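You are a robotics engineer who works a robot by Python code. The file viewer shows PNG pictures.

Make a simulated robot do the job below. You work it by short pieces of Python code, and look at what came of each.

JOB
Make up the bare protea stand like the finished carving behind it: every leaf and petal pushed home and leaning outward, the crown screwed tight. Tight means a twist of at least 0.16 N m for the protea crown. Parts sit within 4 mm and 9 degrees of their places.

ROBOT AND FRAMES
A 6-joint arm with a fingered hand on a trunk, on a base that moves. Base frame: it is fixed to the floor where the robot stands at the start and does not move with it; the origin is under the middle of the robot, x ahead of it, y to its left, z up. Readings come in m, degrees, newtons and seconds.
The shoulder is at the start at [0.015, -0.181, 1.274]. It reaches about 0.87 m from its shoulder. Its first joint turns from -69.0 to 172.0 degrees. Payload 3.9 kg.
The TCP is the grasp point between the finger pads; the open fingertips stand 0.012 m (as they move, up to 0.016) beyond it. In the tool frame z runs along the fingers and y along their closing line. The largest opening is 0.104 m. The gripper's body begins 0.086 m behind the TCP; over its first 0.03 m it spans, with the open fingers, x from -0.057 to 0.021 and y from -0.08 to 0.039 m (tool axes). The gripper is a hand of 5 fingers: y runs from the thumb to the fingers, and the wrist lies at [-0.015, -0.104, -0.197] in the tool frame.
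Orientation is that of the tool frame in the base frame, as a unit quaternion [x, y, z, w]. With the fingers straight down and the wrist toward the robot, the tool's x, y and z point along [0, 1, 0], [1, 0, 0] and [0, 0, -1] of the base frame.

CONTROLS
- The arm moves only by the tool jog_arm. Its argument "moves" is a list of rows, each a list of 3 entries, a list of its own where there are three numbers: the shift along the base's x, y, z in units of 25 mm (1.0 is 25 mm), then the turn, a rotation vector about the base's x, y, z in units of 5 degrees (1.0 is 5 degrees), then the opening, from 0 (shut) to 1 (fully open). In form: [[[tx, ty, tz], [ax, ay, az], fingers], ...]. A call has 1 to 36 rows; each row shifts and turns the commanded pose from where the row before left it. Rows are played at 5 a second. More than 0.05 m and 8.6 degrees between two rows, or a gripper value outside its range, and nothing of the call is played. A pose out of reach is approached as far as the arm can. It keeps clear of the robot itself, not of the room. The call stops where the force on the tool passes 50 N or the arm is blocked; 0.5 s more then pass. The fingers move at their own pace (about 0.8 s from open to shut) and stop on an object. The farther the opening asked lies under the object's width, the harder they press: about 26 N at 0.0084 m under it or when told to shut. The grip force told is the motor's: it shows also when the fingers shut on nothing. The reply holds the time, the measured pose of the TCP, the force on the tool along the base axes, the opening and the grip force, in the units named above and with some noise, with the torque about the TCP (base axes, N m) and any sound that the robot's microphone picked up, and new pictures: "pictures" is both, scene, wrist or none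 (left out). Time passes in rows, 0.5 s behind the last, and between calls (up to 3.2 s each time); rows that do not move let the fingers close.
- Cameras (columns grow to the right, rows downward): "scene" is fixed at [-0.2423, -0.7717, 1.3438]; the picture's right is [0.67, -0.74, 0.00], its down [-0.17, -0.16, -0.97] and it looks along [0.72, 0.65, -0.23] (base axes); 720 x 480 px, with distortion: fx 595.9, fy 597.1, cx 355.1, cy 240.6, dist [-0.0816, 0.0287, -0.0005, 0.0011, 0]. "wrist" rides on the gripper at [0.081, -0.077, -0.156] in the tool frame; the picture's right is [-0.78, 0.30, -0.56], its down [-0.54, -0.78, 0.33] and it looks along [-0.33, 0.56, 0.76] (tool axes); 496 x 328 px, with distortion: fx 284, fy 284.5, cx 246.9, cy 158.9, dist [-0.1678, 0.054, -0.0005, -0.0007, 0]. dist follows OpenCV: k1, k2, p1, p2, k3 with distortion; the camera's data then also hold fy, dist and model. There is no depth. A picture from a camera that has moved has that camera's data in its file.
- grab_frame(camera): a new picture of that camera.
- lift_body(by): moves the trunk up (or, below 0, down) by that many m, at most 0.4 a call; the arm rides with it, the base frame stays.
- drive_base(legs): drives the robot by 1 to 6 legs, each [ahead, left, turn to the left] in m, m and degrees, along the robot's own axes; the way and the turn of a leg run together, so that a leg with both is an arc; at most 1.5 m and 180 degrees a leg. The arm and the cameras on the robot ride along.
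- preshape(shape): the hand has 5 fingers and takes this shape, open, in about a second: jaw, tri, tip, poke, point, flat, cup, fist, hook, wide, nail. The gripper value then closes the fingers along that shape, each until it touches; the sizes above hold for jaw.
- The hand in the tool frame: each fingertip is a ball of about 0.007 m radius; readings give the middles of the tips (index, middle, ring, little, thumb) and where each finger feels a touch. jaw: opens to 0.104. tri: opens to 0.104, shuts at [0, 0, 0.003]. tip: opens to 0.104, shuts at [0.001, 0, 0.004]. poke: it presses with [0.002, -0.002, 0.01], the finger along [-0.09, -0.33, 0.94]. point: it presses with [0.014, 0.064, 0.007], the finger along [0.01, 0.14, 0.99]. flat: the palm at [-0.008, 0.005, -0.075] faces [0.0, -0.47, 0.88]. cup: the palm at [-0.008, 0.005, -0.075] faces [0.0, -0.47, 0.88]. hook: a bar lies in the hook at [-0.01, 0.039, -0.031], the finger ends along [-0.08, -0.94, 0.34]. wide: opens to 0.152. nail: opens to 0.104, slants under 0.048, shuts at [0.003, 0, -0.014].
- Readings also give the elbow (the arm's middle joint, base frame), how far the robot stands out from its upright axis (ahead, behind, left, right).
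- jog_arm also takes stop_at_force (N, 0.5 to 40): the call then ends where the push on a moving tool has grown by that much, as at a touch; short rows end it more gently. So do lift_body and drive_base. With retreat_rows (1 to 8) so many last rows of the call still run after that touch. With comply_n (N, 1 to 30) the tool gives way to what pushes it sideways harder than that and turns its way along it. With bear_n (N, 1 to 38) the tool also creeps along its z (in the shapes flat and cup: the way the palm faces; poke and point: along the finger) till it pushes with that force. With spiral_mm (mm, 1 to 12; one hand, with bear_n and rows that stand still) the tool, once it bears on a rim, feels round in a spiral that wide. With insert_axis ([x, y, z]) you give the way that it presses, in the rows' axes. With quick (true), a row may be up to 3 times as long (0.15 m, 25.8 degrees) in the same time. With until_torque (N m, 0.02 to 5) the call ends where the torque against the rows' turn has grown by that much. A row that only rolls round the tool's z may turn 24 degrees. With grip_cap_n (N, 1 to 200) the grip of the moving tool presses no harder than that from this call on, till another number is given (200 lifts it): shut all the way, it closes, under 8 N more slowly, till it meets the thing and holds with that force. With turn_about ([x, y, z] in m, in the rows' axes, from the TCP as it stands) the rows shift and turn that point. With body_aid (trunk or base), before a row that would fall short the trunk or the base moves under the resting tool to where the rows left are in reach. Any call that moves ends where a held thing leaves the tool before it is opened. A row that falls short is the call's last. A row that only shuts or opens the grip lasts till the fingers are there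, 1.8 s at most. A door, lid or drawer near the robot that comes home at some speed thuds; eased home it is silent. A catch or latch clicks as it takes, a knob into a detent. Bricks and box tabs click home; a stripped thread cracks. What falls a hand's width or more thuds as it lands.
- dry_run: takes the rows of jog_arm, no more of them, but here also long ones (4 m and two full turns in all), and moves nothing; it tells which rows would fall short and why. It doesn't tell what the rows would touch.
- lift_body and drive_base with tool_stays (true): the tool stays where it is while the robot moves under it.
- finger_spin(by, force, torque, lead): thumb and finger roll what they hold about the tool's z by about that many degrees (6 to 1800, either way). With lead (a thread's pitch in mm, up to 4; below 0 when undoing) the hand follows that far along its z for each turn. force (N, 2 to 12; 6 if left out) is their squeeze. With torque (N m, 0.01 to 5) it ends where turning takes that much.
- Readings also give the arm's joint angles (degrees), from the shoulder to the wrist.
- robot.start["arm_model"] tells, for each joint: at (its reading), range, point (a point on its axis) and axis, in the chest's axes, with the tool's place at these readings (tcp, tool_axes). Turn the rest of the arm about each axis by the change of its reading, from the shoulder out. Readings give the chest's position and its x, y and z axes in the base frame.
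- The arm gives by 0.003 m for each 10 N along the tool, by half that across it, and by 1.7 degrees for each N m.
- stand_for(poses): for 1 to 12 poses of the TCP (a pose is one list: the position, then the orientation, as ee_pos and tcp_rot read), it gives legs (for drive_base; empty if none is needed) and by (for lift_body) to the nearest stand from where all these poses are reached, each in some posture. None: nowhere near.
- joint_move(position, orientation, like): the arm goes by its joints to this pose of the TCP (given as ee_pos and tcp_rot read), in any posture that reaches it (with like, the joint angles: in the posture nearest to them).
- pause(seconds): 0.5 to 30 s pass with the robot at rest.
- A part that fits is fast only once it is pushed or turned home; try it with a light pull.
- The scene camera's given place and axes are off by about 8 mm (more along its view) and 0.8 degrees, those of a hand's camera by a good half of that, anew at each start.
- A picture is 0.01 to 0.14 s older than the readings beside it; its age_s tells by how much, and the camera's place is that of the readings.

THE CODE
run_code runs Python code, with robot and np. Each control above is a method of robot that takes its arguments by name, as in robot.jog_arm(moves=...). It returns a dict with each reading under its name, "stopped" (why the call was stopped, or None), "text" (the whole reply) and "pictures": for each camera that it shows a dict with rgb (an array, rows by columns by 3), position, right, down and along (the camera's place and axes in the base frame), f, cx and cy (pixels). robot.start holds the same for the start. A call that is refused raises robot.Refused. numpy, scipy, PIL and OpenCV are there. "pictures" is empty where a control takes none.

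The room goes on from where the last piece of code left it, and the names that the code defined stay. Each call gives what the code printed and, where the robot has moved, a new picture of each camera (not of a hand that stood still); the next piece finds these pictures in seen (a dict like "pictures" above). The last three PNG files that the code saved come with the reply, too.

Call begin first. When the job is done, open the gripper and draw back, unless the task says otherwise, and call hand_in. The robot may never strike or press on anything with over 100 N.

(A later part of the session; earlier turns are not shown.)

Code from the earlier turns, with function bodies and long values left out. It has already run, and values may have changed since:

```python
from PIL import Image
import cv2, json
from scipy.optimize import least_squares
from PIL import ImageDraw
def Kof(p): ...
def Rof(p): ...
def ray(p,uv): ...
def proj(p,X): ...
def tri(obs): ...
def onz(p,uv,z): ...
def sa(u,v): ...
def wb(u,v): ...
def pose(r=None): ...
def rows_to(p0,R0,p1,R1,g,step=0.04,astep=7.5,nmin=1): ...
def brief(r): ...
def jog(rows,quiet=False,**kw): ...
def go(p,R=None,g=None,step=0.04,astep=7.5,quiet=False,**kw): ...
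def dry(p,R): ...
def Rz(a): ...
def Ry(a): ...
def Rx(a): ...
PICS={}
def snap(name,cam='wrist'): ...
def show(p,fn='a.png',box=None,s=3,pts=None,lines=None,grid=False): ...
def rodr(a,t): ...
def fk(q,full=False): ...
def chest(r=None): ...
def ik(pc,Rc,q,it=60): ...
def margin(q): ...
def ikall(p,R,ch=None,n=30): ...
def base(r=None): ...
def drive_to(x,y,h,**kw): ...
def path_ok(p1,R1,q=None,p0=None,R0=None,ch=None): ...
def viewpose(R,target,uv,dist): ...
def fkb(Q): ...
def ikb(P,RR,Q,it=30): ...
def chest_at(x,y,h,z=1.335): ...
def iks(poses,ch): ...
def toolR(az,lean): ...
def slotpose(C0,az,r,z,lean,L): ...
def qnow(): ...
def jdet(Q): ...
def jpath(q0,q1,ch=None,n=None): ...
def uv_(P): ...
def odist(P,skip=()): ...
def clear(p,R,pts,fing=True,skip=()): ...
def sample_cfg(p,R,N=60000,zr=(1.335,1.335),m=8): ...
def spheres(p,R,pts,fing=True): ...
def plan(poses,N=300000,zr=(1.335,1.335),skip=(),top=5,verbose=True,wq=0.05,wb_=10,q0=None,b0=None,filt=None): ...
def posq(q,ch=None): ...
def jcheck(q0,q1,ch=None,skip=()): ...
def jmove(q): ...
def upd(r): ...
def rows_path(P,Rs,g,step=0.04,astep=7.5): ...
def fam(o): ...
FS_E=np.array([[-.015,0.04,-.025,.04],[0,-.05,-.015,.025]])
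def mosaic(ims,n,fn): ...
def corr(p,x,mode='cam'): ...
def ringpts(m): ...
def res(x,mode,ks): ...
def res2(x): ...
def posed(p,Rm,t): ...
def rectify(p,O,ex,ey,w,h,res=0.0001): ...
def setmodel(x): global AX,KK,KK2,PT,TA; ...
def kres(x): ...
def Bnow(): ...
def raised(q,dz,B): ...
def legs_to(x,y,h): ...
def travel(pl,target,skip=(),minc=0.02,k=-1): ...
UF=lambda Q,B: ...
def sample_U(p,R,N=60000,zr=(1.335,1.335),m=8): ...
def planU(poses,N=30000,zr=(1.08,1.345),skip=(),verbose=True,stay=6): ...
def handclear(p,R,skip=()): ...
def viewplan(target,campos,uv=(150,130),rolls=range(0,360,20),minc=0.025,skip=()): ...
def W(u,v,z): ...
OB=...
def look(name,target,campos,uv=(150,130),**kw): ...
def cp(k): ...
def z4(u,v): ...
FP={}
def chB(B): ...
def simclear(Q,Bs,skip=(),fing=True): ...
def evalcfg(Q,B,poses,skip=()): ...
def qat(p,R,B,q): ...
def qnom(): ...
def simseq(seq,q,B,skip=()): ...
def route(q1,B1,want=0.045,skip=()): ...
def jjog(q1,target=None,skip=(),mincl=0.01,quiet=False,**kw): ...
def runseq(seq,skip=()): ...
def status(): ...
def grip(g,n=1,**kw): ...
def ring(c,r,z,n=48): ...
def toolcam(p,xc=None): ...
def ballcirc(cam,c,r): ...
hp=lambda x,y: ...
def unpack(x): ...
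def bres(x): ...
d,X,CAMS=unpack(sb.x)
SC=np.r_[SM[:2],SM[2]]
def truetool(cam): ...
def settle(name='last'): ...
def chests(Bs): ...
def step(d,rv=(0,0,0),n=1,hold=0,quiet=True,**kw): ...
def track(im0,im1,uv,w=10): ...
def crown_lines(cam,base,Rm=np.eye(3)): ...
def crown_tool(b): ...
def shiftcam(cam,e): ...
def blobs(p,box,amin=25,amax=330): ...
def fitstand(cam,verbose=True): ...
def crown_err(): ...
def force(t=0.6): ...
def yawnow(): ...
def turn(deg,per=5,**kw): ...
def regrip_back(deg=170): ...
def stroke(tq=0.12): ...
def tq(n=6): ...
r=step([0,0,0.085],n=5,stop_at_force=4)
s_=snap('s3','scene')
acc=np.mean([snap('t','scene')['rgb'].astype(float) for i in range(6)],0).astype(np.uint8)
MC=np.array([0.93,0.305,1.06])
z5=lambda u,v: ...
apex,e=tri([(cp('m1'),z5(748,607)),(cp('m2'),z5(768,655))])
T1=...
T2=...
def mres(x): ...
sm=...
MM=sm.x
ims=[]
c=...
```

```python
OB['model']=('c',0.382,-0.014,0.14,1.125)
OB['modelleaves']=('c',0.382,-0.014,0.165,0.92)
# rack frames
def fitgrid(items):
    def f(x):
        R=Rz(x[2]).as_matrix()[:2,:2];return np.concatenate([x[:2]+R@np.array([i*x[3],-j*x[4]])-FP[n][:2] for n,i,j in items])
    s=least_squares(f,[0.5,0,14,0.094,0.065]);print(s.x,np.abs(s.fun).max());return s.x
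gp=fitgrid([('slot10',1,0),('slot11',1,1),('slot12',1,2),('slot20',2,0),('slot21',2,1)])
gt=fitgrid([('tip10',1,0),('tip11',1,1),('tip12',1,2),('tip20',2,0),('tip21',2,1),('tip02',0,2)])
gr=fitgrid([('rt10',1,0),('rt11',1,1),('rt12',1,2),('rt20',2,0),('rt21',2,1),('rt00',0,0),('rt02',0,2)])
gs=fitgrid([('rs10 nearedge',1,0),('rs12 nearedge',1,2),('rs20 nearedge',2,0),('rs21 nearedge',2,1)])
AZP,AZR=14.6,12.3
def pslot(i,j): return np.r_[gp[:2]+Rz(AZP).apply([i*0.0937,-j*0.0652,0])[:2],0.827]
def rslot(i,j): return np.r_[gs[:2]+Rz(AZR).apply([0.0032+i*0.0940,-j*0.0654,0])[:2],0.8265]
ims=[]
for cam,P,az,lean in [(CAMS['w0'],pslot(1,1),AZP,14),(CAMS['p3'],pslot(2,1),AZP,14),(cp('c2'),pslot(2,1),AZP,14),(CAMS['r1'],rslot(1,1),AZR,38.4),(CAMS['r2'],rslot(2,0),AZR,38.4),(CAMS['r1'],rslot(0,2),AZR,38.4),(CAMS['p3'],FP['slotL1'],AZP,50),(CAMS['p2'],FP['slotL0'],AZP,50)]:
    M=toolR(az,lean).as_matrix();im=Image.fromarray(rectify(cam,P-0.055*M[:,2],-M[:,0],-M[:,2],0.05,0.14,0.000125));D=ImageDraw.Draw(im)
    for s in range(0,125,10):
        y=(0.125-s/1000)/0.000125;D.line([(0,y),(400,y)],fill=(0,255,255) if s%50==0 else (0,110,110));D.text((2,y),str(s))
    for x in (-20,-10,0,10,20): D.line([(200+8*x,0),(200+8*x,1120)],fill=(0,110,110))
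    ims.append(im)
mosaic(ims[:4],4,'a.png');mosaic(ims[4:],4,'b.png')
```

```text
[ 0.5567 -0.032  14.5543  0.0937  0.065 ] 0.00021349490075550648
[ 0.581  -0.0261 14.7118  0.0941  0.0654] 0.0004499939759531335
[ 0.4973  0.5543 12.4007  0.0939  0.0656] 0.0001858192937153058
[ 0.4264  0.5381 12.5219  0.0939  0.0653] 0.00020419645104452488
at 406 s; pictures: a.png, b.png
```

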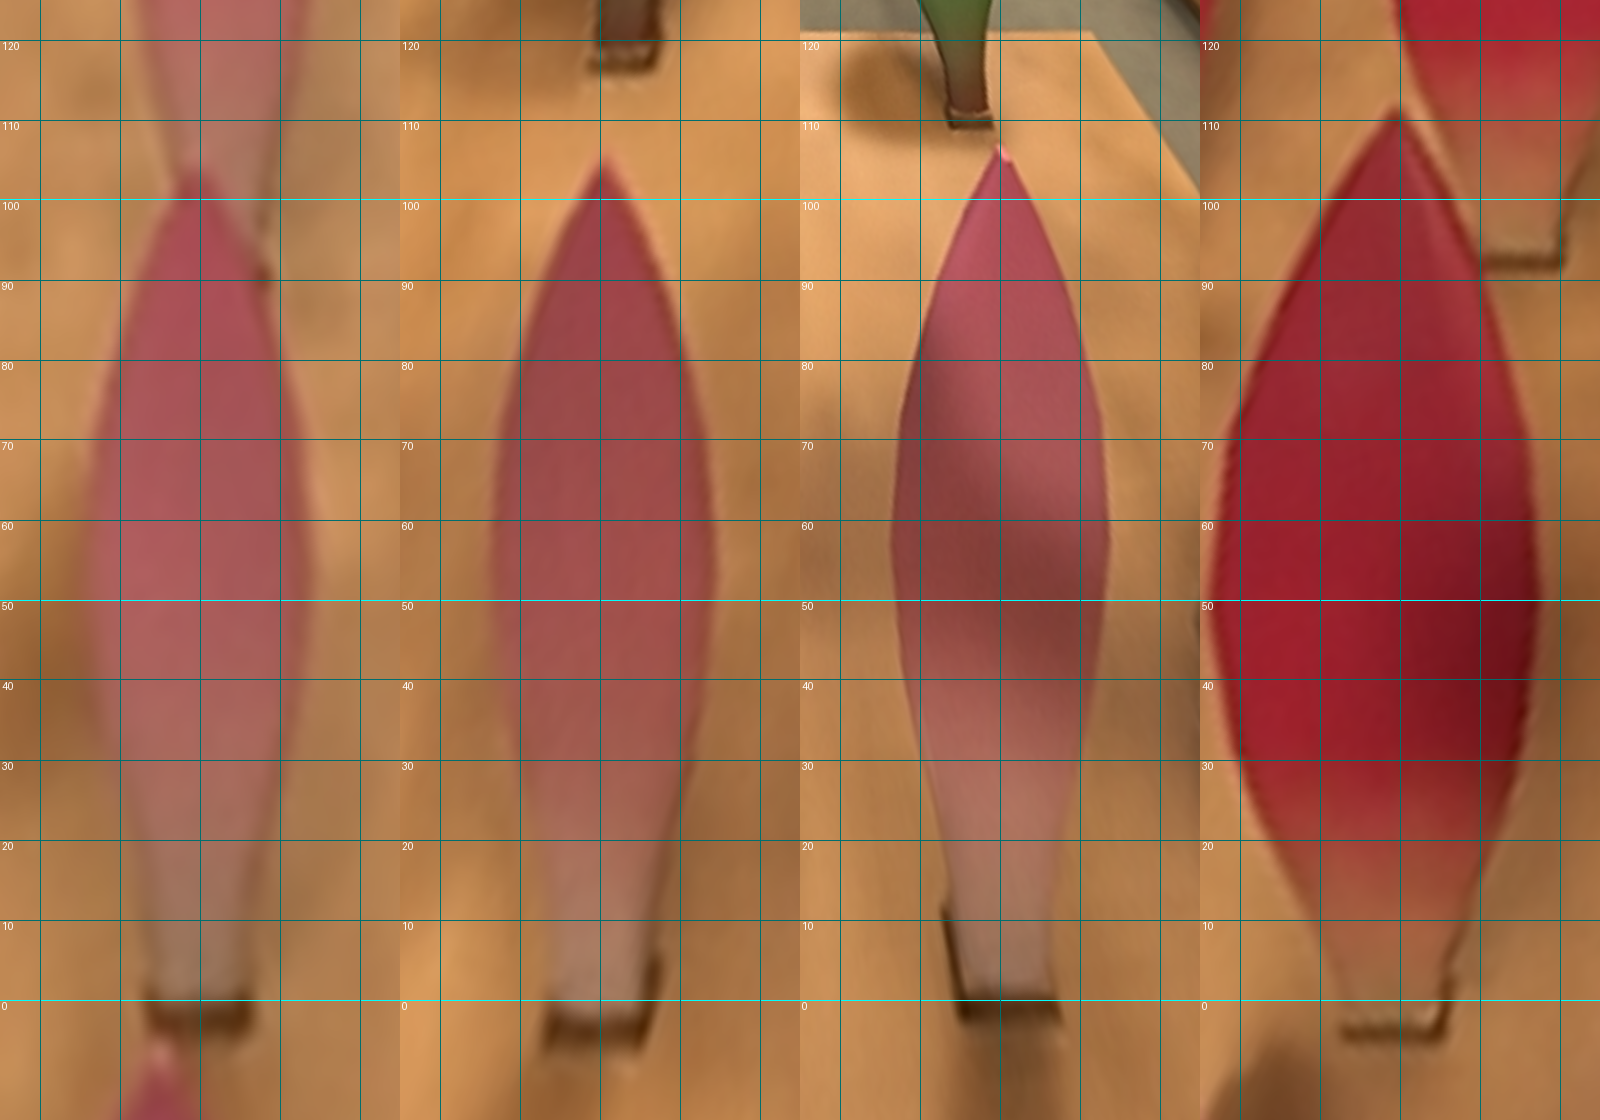

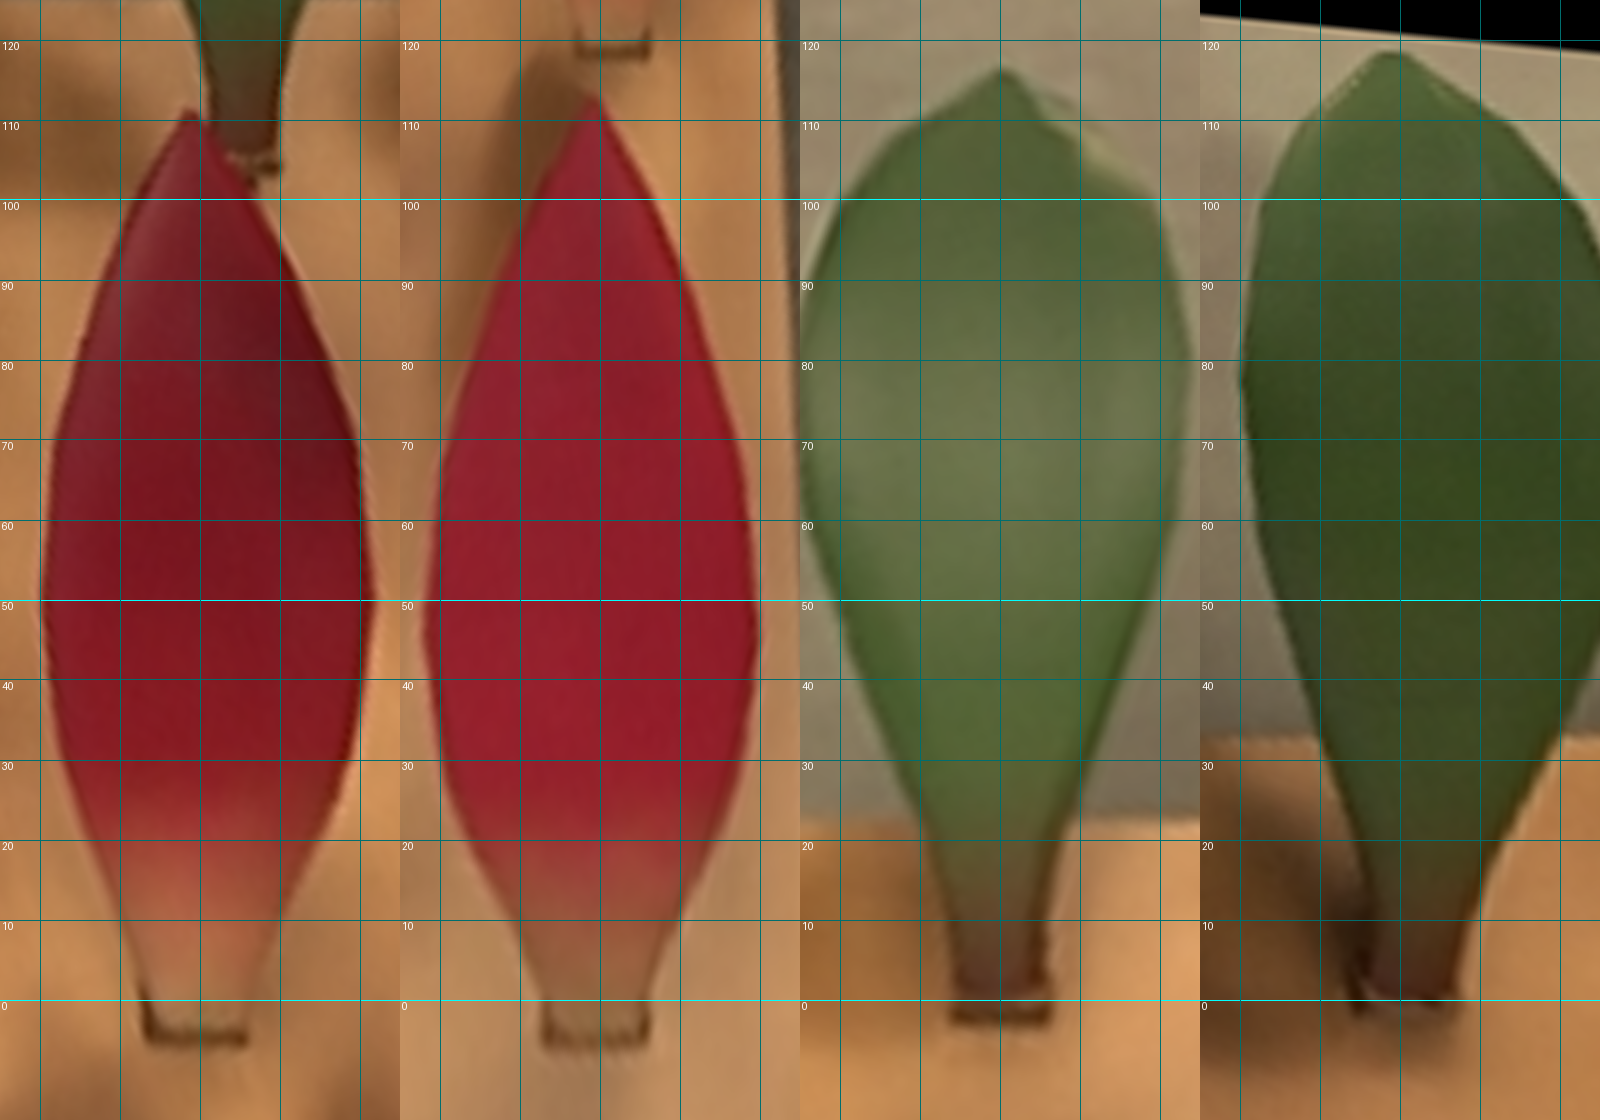

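```python
SHAPE={'pink':dict(L=0.106,th=[14,14,14],w=[5.7,6.5,8.3,10.8,12.8,13.7,12.8,10.5,6.5,0.7],t=0.004,z0=0.0),
 'red':dict(L=0.112,th=[38,38,38],w=[6.5,11,16.5,19.5,20.7,19.8,17.5,13,7.5,0.7],t=0.004,z0=0.0),
 'leaf':dict(L=0.120,th=[32,50,68],w=[5.5,6.5,10.5,15,19.5,22.5,24,22,17,2],t=0.004,z0=0.0)}
def center(sh,s):
    ss=np.linspace(0,sh['L'],61);f=ss/sh['L'];a,b,c_=np.radians(sh['th'])
    th=a*(1-f)*(1-2*f)+4*b*f*(1-f)+c_*f*(2*f-1);tm=(th[1:]+th[:-1])/2;ds=ss[1]
    x=np.r_[0,np.cumsum(np.sin(tm)*ds)];z=np.r_[0,np.cumsum(np.cos(tm)*ds)]+sh['z0']
    return np.interp(s,ss,x),np.interp(s,ss,z),np.interp(s,ss,th)
def outline(sh,fr):
    s=fr*sh['L'];x,z,th=center(sh,s);w=np.interp(fr,np.linspace(0,1,len(sh['w'])),sh['w'])/1000
    n=np.c_[np.cos(th),0*th,-np.sin(th)];C=np.c_[x,0*x,z]
    return np.array([[C+sd*w[:,None]*[0,1,0]+fc*sh['t']/2*n for fc in(-1,1)] for sd in(-1,1)])  # side, face, n, 3
FR=np.linspace(0.06,0.985,44)
def imf(cam):
    if '_f' not in cam:
        a=cam['rgb'].astype(np.float32)+6;L=np.log(a);m=L.mean(2,keepdims=True);cam['_f']=np.concatenate([(L-m)*2.0,m*0.6],2)
    return cam['_f']
def sample(F,U): return cv2.remap(F,U[...,0].astype(np.float32),U[...,1].astype(np.float32),cv2.INTER_CUBIC,borderMode=cv2.BORDER_REPLICATE)
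def ispart(kind,rgb):
    r,g,b=rgb[...,0]+1.,rgb[...,1]+1.,rgb[...,2]+1.
    return (g>0.97*r)&(g>1.25*b) if kind=='leaf' else (r>1.3*g)&(b>0.86*g)
def findedges(cam,kind,sh,P,R,rad=4.,fr=FR):
    O=outline(sh,fr);O2=outline(sh,fr+0.01);Rm=R.as_matrix()
    U=proj(cam,O.reshape(-1,3)@Rm.T+P).reshape(2,2,-1,2);U2=proj(cam,O2.reshape(-1,3)@Rm.T+P).reshape(2,2,-1,2);out=[]
    mid=U.mean((0,1));ts=np.arange(-rad,rad+.01,0.25);F=imf(cam);rgb=cam['rgb'].astype(np.float32)
    for sd in(0,1):
        T=(U2[sd]-U[sd]).mean(0);T/=np.linalg.norm(T,axis=1)[:,None];N=np.c_[T[:,1],-T[:,0]]
        N*=np.sign(((U[sd].mean(0)-mid)*N).sum(1).sum())
        fc=(((U[sd,1]-U[sd,0])*N).sum(1)>0).astype(int);u=U[sd,fc,np.arange(len(fr))]
        S=u[:,None]+ts[None,:,None]*N[:,None]
        g=np.linalg.norm(sample(F,S+0.75*N[:,None])-sample(F,S-0.75*N[:,None]),axis=2)
        gin=ispart(kind,sample(rgb,S-2*N[:,None]))&~ispart(kind,sample(rgb,S+2*N[:,None]))
        sc=g*gin*np.exp(-0.5*(ts/rad)**2);k=sc.argmax(1)
        for i in range(len(fr)):
            j=k[i]
            if 0<j<len(ts)-1 and sc[i,j]>0.18 and g[i,j]>=g[i,j-1] and g[i,j]>=g[i,j+1] and 3<u[i,0]<rgb.shape[1]-4 and 3<u[i,1]<rgb.shape[0]-4:
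                dt=0.25*0.5*(g[i,j-1]-g[i,j+1])/(g[i,j-1]-2*g[i,j]+g[i,j+1]-1e-9)
                out.append([sd,fc[i],i,*(u[i]+(ts[j]+dt)*N[i]),*N[i]])
    return np.array(out).reshape(-1,7)
def eres(cam,sh,P,R,E,fr=FR):
    O=outline(sh,fr)[E[:,0].astype(int),E[:,1].astype(int),E[:,2].astype(int)]
    return ((proj(cam,O@R.as_matrix().T+P)-E[:,3:5])*E[:,5:7]).sum(1)
def partlines(cam,sh,P,R):
    O=outline(sh,np.linspace(0,1,19));return [proj(cam,O[a,b]@R.as_matrix().T+P) for a in(0,1) for b in(0,1)]
for k in('c0','c1','c2','c4','c5','c6'): CAMS[k]=cp(k)
LEAFS={'P0':(FP['slotL0'],AZP),'P1':(FP['slotL1'],AZP)}
for n,tp_ in(('R0','rtipL0'),('R1','rtipL1')): LEAFS[n]=(np.r_[FP[tp_][:2]-Rz(AZR).apply([0.089,0,0])[:2],0.8265],AZR)
INST={'pink':[(k,pslot(i,j),AZP) for k,l in {'w0':[(0,0),(0,1),(1,0),(1,1),(0,2)],'w1':[(0,0),(0,1),(0,2),(1,0),(1,1),(2,0)],'p1':[(1,0),(1,1),(1,2),(0,0),(0,1),(0,2)],'p2':[(2,0),(2,1)],'p3':[(1,0),(1,1),(1,2),(2,0),(2,1)]}.items() for i,j in l],
 'red':[(k,rslot(i,j),AZR) for k,l in {'w2':[(0,0),(0,1),(0,2),(1,1),(1,2)],'w3':[(0,0),(0,1),(0,2),(1,1),(1,2)],'r1':[(0,0),(0,1),(0,2),(1,0),(1,1),(1,2),(2,0)],'r2':[(1,0),(1,1),(1,2),(2,0),(2,1)]}.items() for i,j in l],
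 'leaf':[(k,*LEAFS[n]) for k,l in {'w1':['P0','P1'],'p2':['P0','P1'],'p3':['P0','P1'],'c0':['P0','P1'],'w2':['R0','R1'],'w3':['R0','R1'],'r1':['R0'],'r2':['R0','R1']}.items() for n in l]}
def vec2sh(x): return dict(L=x[0]/1000,th=list(x[1:4]),t=x[4]/1000,z0=x[5]/1000,w=list(x[6:16]))
for kind in SHAPE:
    sh=SHAPE[kind];x=np.r_[sh['L']*1000,sh['th'],4,0,sh['w'],0,0];x0=x.copy();sg=np.r_[3,5,5,5,1.5,1,[1.5]*10,1,1]
    for rad in(5,3,2):
        off=lambda x,az:Rz(az).apply([x[16]/1000,x[17]/1000,0])
        Es=[findedges(CAMS[k],kind,vec2sh(x),P+off(x,az),Rz(az),rad) for k,P,az in INST[kind]]
        f=lambda x:np.concatenate([eres(CAMS[k],vec2sh(x),P+off(x,az),Rz(az),E)/0.5 for (k,P,az),E in zip(INST[kind],Es)]+[(x-x0)/sg*2])
        s=least_squares(f,x,loss='soft_l1',max_nfev=8);x=s.x
    print(kind,x.round(1),len(s.fun),'rms',(s.fun[:-18].std()*0.5).round(2));SHAPE[kind]=vec2sh(x);SHAPE[kind]['off']=x[16:]/1000
ims=[]
for k in('p1','p3','r2','c0'):
    ims.append(show(CAMS[k],None,(40,0,280,260),3,lines=[l for kind in INST for kk,P,az in INST[kind] if kk==k for l in partlines(CAMS[k],SHAPE[kind],P+Rz(az).apply(np.r_[SHAPE[kind]['off'],0]),Rz(az))]))
mosaic(ims,2,'a.png')
```

```text
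pink [103.5  14.9  14.5  11.2   2.1  -0.4   5.7   5.8   8.4  11.6  13.3  13.7  12.7  10.    6.4   0.8   0.1   0.3] 1210 rms 0.34
red [113.2  18.8  39.6  59.2   0.    0.6   6.5  10.1  14.7  17.7  19.6  19.5  17.7  13.5   7.8  -0.4   1.3   0.7] 1339 rms 0.28
leaf [120.1  34.2  47.9  92.3   0.4  -0.2   5.5   6.9  10.6  15.5  20.5  23.4  24.2  21.7  16.7   1.9   0.1  -0.1] 823 rms 0.57
at 406 s; pictures: a.png
```

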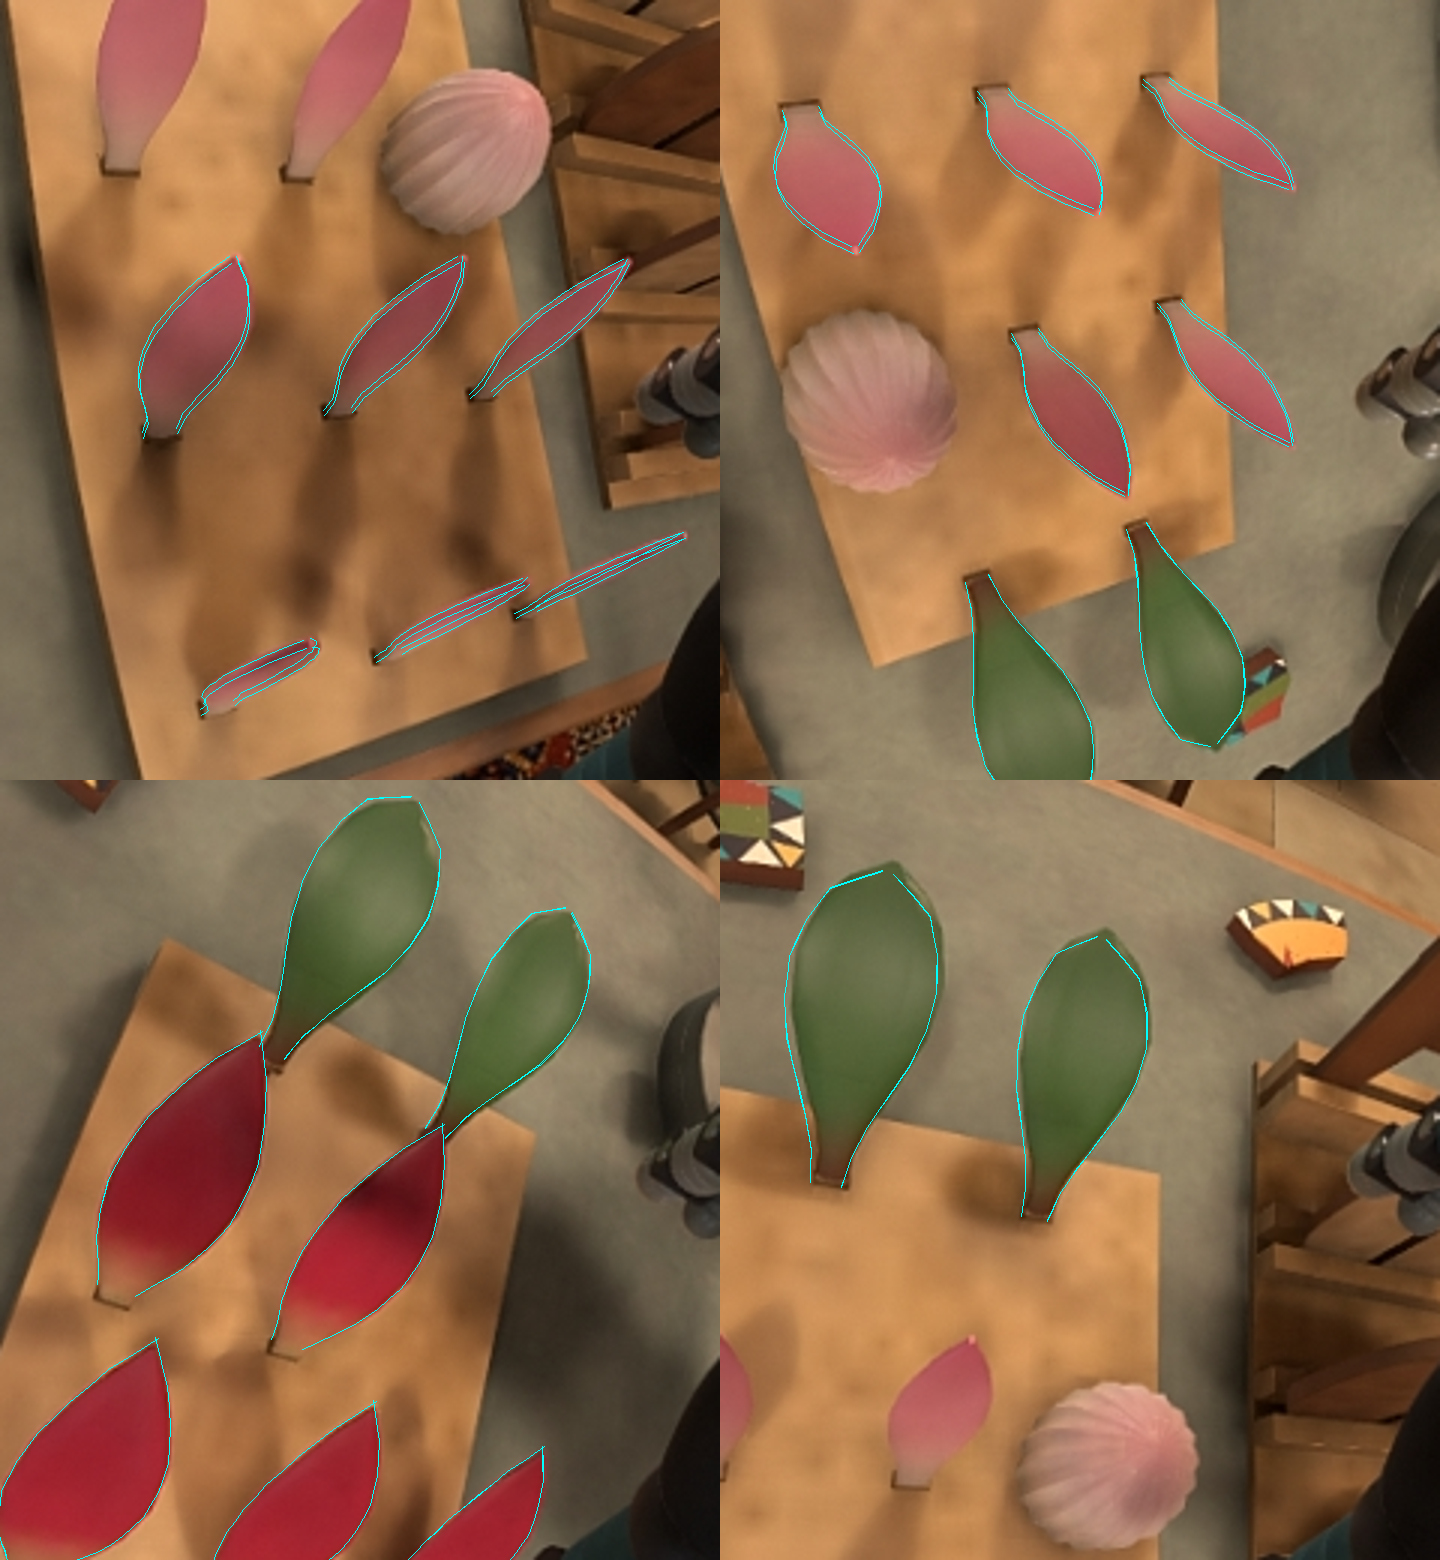

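```python
RACK={('pink',i,j):(pslot(i,j),AZP) for i in range(3) for j in range(3) if (i,j)!=(2,2)}
RACK.update({('red',i,j):(rslot(i,j),AZR) for i in range(3) for j in range(3) if (i,j)!=(2,2)})
RACK.update({('leaf',n[0],int(n[1])):v for n,v in LEAFS.items()})
def partpose(key):
    P,az=RACK[key];return P+Rz(az).apply(np.r_[SHAPE[key[0]]['off'],0]),Rz(az)
def fitrack(cam,keys,verbose=True,rads=(5,3,2)):
    e=np.zeros(6);imf(cam)
    keys=[k for k in keys if (lambda u,d:-20<u[0]<330 and -20<u[1]<340 and d>0.1 and abs(d)>0.6*np.linalg.norm(RACK[k][0]-cam['position']))(proj(cam,RACK[k][0]+[0,0,0.04]),(RACK[k][0]-cam['position'])@cam['along'])]
    for rad in rads:
        c=shiftcam(cam,e);Es=[findedges(c,k[0],SHAPE[k[0]],*partpose(k),rad) for k in keys]
        def f(e):
            c=shiftcam(cam,e);return np.concatenate([eres(c,SHAPE[k[0]],*partpose(k),E)/0.7 for k,E in zip(keys,Es) if len(E)]+[e[:3]/0.0008,e[3:]/0.001])
        s=least_squares(f,e,x_scale=0.001,loss='soft_l1');e=s.x
    if verbose: print('rack fit',[len(E) for E in Es],(e[:3]*1000).round(1),np.degrees(e[3:]).round(2),'rms %.2f'%(s.fun[:-6].std()*0.7))
    return shiftcam(cam,e)
GRASP={'pink':(np.array([0.0147,0,0.0548]),toolR(0,14.3))}   # pinch point and tool rotation in the part frame
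def grasppose(P,Rp,kind,back=0.):
    x,Rg=GRASP[kind];R=Rp*Rg;return P+Rp.apply(x)-R.apply([0,0,0.004+back]),R
def servo(target,locate,tol=0.0007,n=5,w=np.ones(3),verbose=True):
    for i in range(n):
        c=locate();p,R=truetool(c);e=target[0]-p;rv=np.degrees((target[1]*R.inv()).as_rotvec())
        if verbose: print('   err mm',(e*1000).round(1),'deg',rv.round(1))
        if (np.abs(target[1].inv().apply(e)*w).max()<tol and np.abs(rv).max()<0.8) or i==n-1: break
        step(e*0.9,rv*0.8*(np.abs(rv).max()>0.5),n=max(1,int(np.linalg.norm(e)/0.01)+1))
    return c
key=('pink',0,2);P,Rp=partpose(key)
grip(0.3,3)
pl=planU([grasppose(P,Rp,'pink',b) for b in (0,0.05,0.10)],N=40000)
r=travel(pl,grasppose(P,Rp,'pink',0.10));status()
c=fitrack(settle(),[k for k in RACK if k[0]=='pink'])
show(c,'a.png',(40,40,330,320),4,lines=[l for k in RACK if k[0]=='pink' and k[1]<2 for l in partlines(c,SHAPE['pink'],*partpose(k))])
```

```text
sc39 [ -23.  121.    0.  102.  -90.   41. -117.] [ 0.01 -0.22 48.29  1.16] m24 sv0.072 cl0.017
route clearance 0.046 [('lift', 1.34), ('xy', [0.01, -0.22]), ('turn', 48.29), ('lift', 1.16)]
  left over [-0.0026 -0.0007 -0.0013] 0.5
t420 p [ 0.6305 -0.1474  0.9831] F [0.0, 0.0, -0.5] T [-0.04, -0.02, -0.05] gap 0.0308 gf 0.1 J [-17.1, 127.0, 0.0, 93.9, -72.8, 47.7, -132.7] 
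base [ 0.0104 -0.2183 48.4   ] chest z 1.165 ypr [48.2  5.8  0.2] arm clear 0.098 hand 0.023 q [ -17.1  127.     0.    93.9  -72.8   47.7 -132.7] tcp [ 0.6305 -0.1474  0.9831] [-0.013 -0.384]
rack fit [50, 53, 58, 45, 54, 44, 30, 59] [ 0.5 -0.   1. ] [-0.04  0.12  0.11] rms 0.32
at 420 s; pictures: scene, wrist, a.png
```

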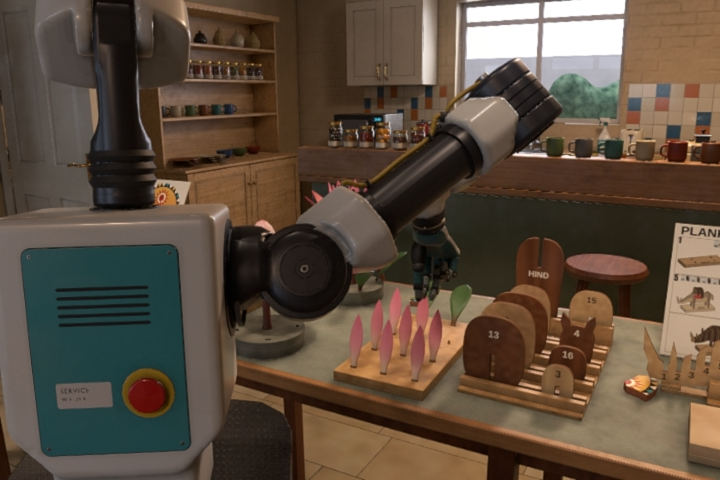

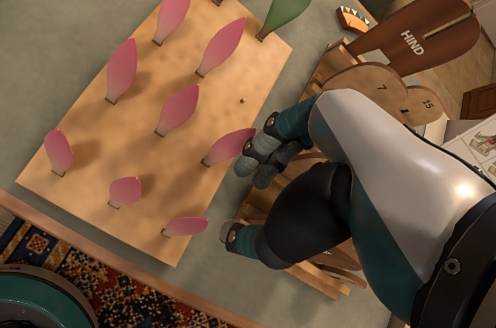

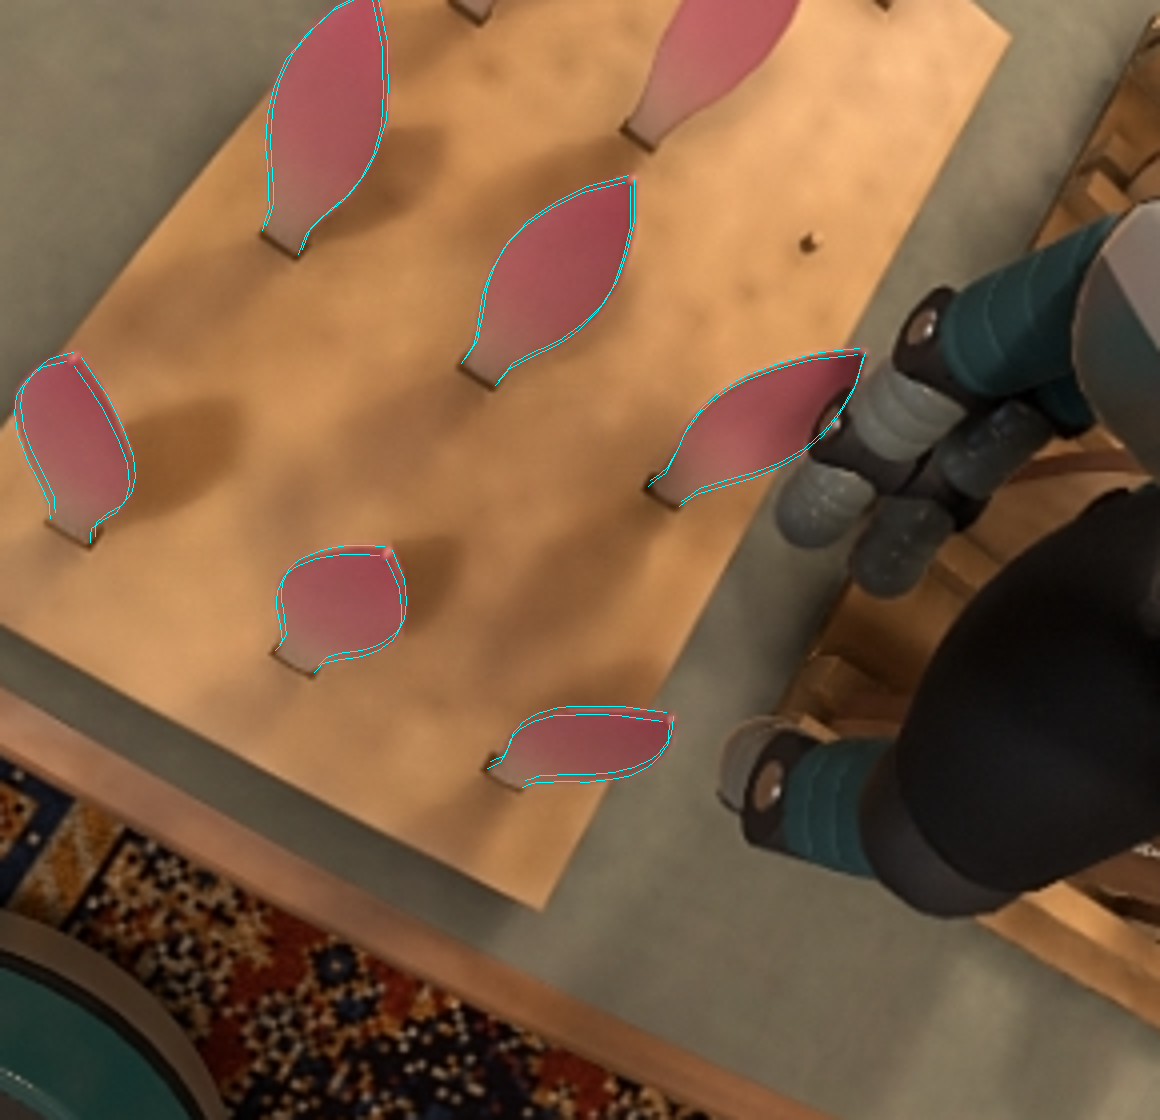

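```python
def locrack(kind='pink'): return fitrack(settle(),[k for k in RACK if k[0]==kind])
def gotrue(c,target,**kw):
    p,R=truetool(c);e=target[0]-p;rv=np.degrees((target[1]*R.inv()).as_rotvec())
    n=max(1,int(np.ceil(max(np.linalg.norm(e)/kw.pop('per',0.01),np.linalg.norm(rv)/5))));return step(e,rv,n=n,**kw)
r=gotrue(c,grasppose(P,Rp,'pink',0.0),stop_at_force=2.5);brief(r)
c=servo(grasppose(P,Rp,'pink',0.0),locrack,w=np.array([0.8,1,0.5]))
show(c,'a.png',(130,90,330,290),5,lines=partlines(c,SHAPE['pink'],P,Rp))
r=grip(0.1,3);print(r['finger_gap'],r['touch'] if 'touch' in r else None,r['mean force'])
r=grip(0.0,6,grip_cap_n=5);print(r['text'])
c=locrack();show(c,'b.png',(130,90,330,290),5,lines=partlines(c,SHAPE['pink'],P,Rp))
```

```text
t425 p [ 0.6048 -0.1545  0.8837] F [0.0, -0.6, -0.4] T [0.01, 0.02, 0.0] gap 0.0308 gf 0.0 J [-28.5, 126.1, 0.0, 99.4, -86.4, 36.8, -116.8] 
rack fit [47, 50, 33, 6, 42, 37, 0] [0.8 0.5 2.2] [-0.06  0.18  0.14] rms 0.46
   err mm [-0.4  0.4  0.9] deg [-0.1 -0.3  0.1]
0.0085 None [0.07, 0.15, -0.08]
time_s: 428.6
ee_pos: [0.6046, -0.1546, 0.8837]
tcp_rot: [0.608, 0.784, -0.099, -0.078]
ft_force: [0.2, -0.4, 0.6]
mean force: [-0.03, 0.2, 0.22]
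torque: [-0.03, 0.0, 0.02]
finger_gap: 0.0
grasp_force: 4.8
shape: tri
fingertips: [[0.0075, 0.0064, 0.0055], [-0.008, 0.0063, 0.0039], [-0.0253, -0.0057, -0.0636], [-0.038, -0.0062, -0.0687], [0.0001, -0.009, 0.0031]]
touch: [[0.0071, 0.0025, 0.0048], [-0.0071, 0.0021, 0.0038], -, -, [0.0001, -0.0033, 0.0034]]
joint angles: [-28.4, 126.1, 0.0, 99.4, -86.4, 36.8, -116.8]
elbow: [0.4598, -0.3903, 1.2973]
joints allow a turn about the tool's z of: [50.0, -30.0]
trunk travel left (down, up): [-0.262, 0.196]
robot x, y, heading: [0.0104, -0.2183, 48.4]
stands out: [0.501, 0.307, 0.291, 0.524]
chest position: [0.0131, -0.221, 1.1655]
chest axes: [[0.6625, 0.7422, -0.1013], [-0.7457, 0.6662, 0.0037], [0.0702, 0.0731, 0.9949]]
rack fit [45, 56, 20, 8, 46, 46, 1] [0.7 0.5 1.9] [-0.02  0.13  0.14] rms 0.47
at 429 s; pictures: scene, wrist, a.png, b.png
```

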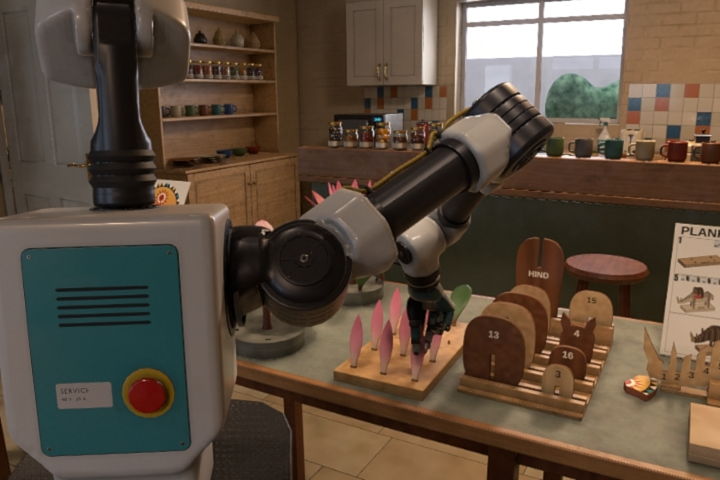

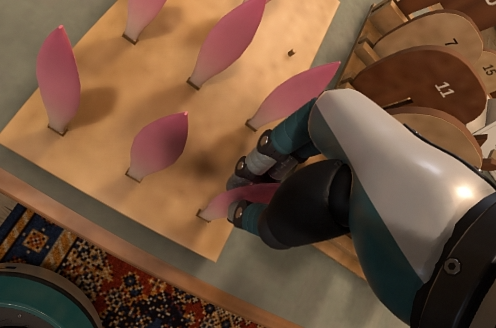

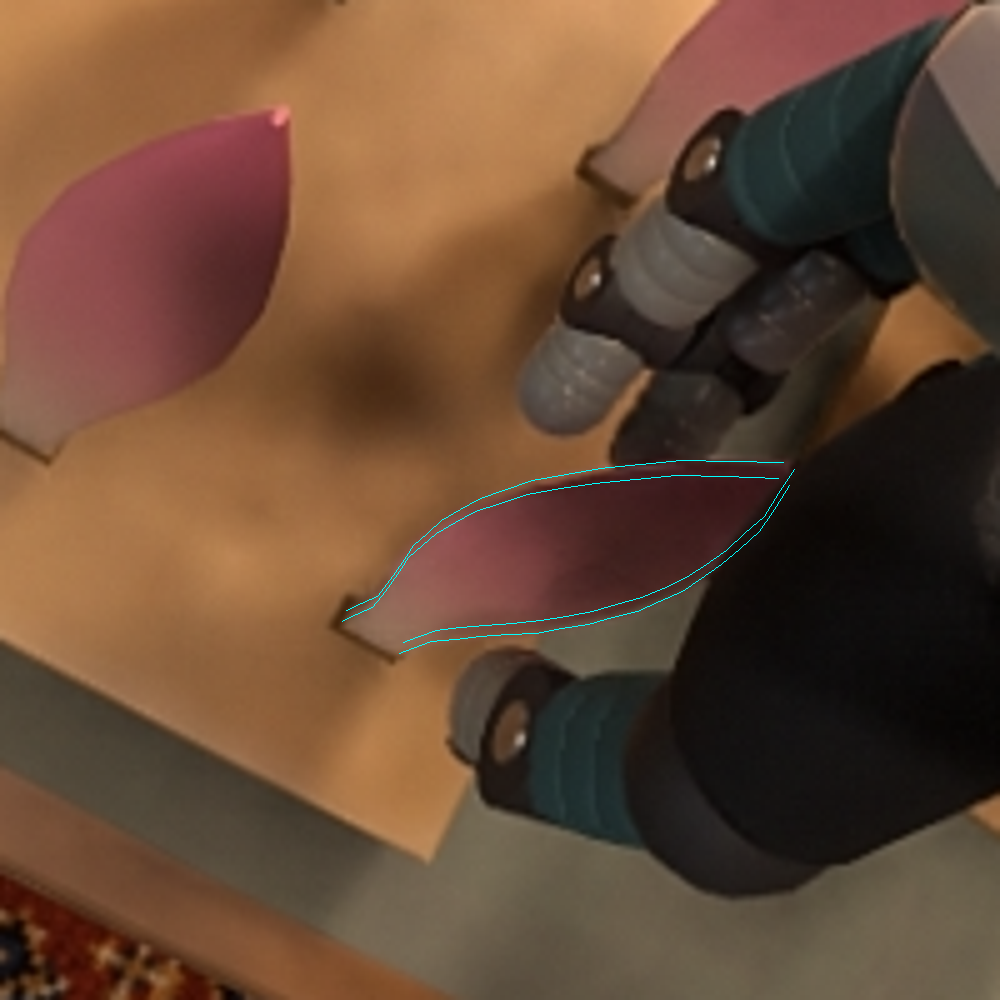

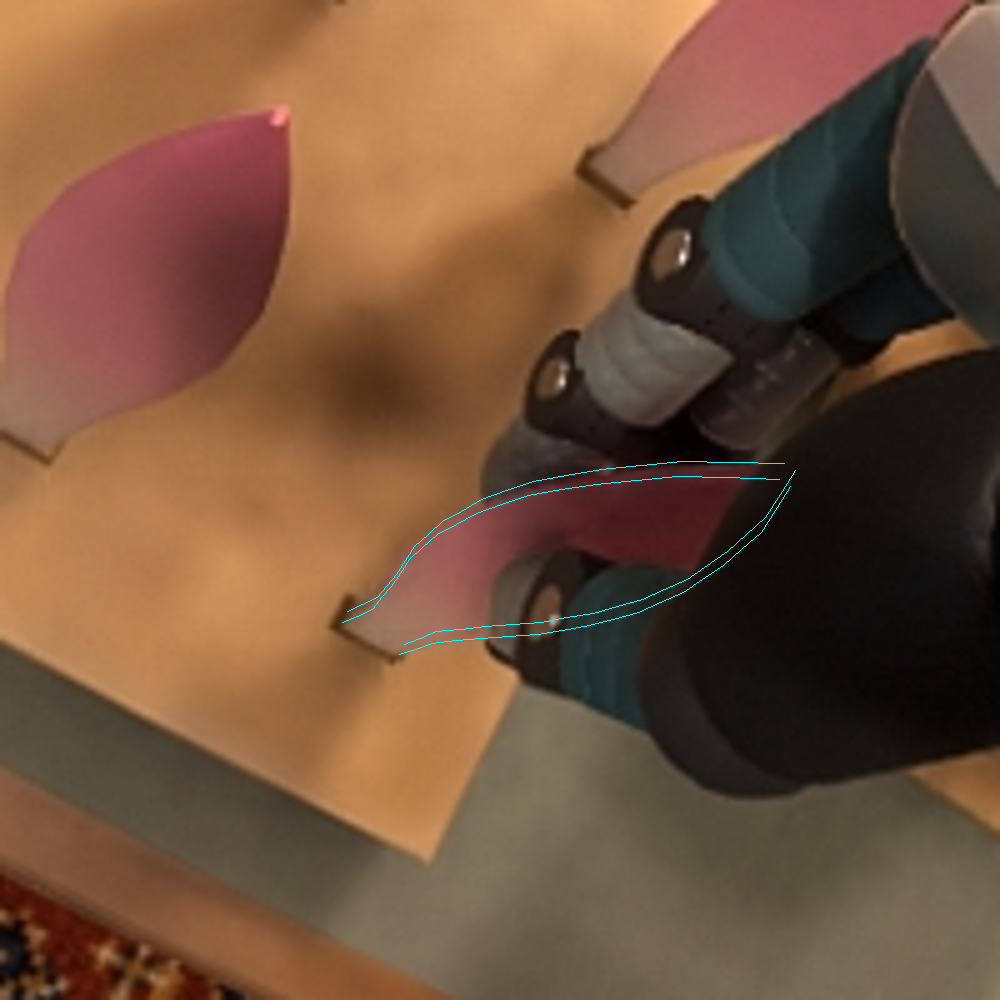

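```python
def inhand_from(c,P,Rp):
    p,R=truetool(c);return R.inv().apply(P-p),R.inv()*Rp
r=grip(0.0,4,grip_cap_n=20);print(r['grasp_force'],r['touch'],r['mean force'])
c=locrack();PICS['g0']=PICS['last'];H=inhand_from(c,P,Rp);print(H[0],H[1].as_matrix())
ims=[show(c,None,(170,170,260,240),8)]
for i in range(5):
    r=step([0,0,0.005],n=2,stop_at_force=5);brief(r);c=settle();ims.append(show(c,None,(170,170,260,240),8))
    if r['stopped']:break
mosaic(ims,2,'a.png')
```

```text
19.8 [[0.0102, 0.0019, 0.0044], [-0.0103, 0.0009, 0.0046], None, None, [0.0008, -0.0024, 0.0035]] [0.01, 0.31, 0.29]
rack fit [53, 53, 13, 13, 52, 43, 0] [0.3 0.4 2.2] [-0.02  0.09  0.13] rms 0.47
[ 0.0007 -0.001   0.06  ] [[ 0.0021  1.      0.001 ]
 [ 0.9685 -0.0018 -0.249 ]
 [-0.249   0.0015 -0.9685]]
t431 p [ 0.6052 -0.1558  0.8895] F [0.2, -0.3, 0.0] T [-0.03, -0.01, 0.01] gap 0.0 gf 19.7 J [-27.3, 125.7, 0.0, 99.6, -86.1, 37.8, -117.5] 
t433 p [ 0.6049 -0.1562  0.8936] F [0.4, 0.1, 0.0] T [-0.03, -0.05, 0.01] gap 0.0 gf 20.0 J [-26.3, 125.3, 0.0, 99.6, -85.8, 38.7, -118.2] 
t434 p [ 0.6062 -0.1556  0.8987] F [0.1, 0.6, 0.1] T [0.01, 0.05, -0.01] gap 0.0 gf 20.1 J [-25.5, 125.0, 0.0, 99.7, -85.5, 39.4, -118.8] 
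t435 p [ 0.605  -0.1545  0.9034] F [0.0, 0.2, -0.1] T [0.01, -0.01, -0.03] gap 0.0 gf 19.5 J [-24.8, 125.1, 0.0, 99.7, -84.9, 40.1, -119.4] 
t437 p [ 0.6056 -0.1554  0.9086] F [0.1, -0.5, 0.7] T [0.0, 0.0, 0.04] gap 0.0 gf 19.9 J [-23.7, 124.6, 0.0, 100.1, -85.0, 41.0, -119.6]
at 437 s; pictures: scene, wrist, a.png
```

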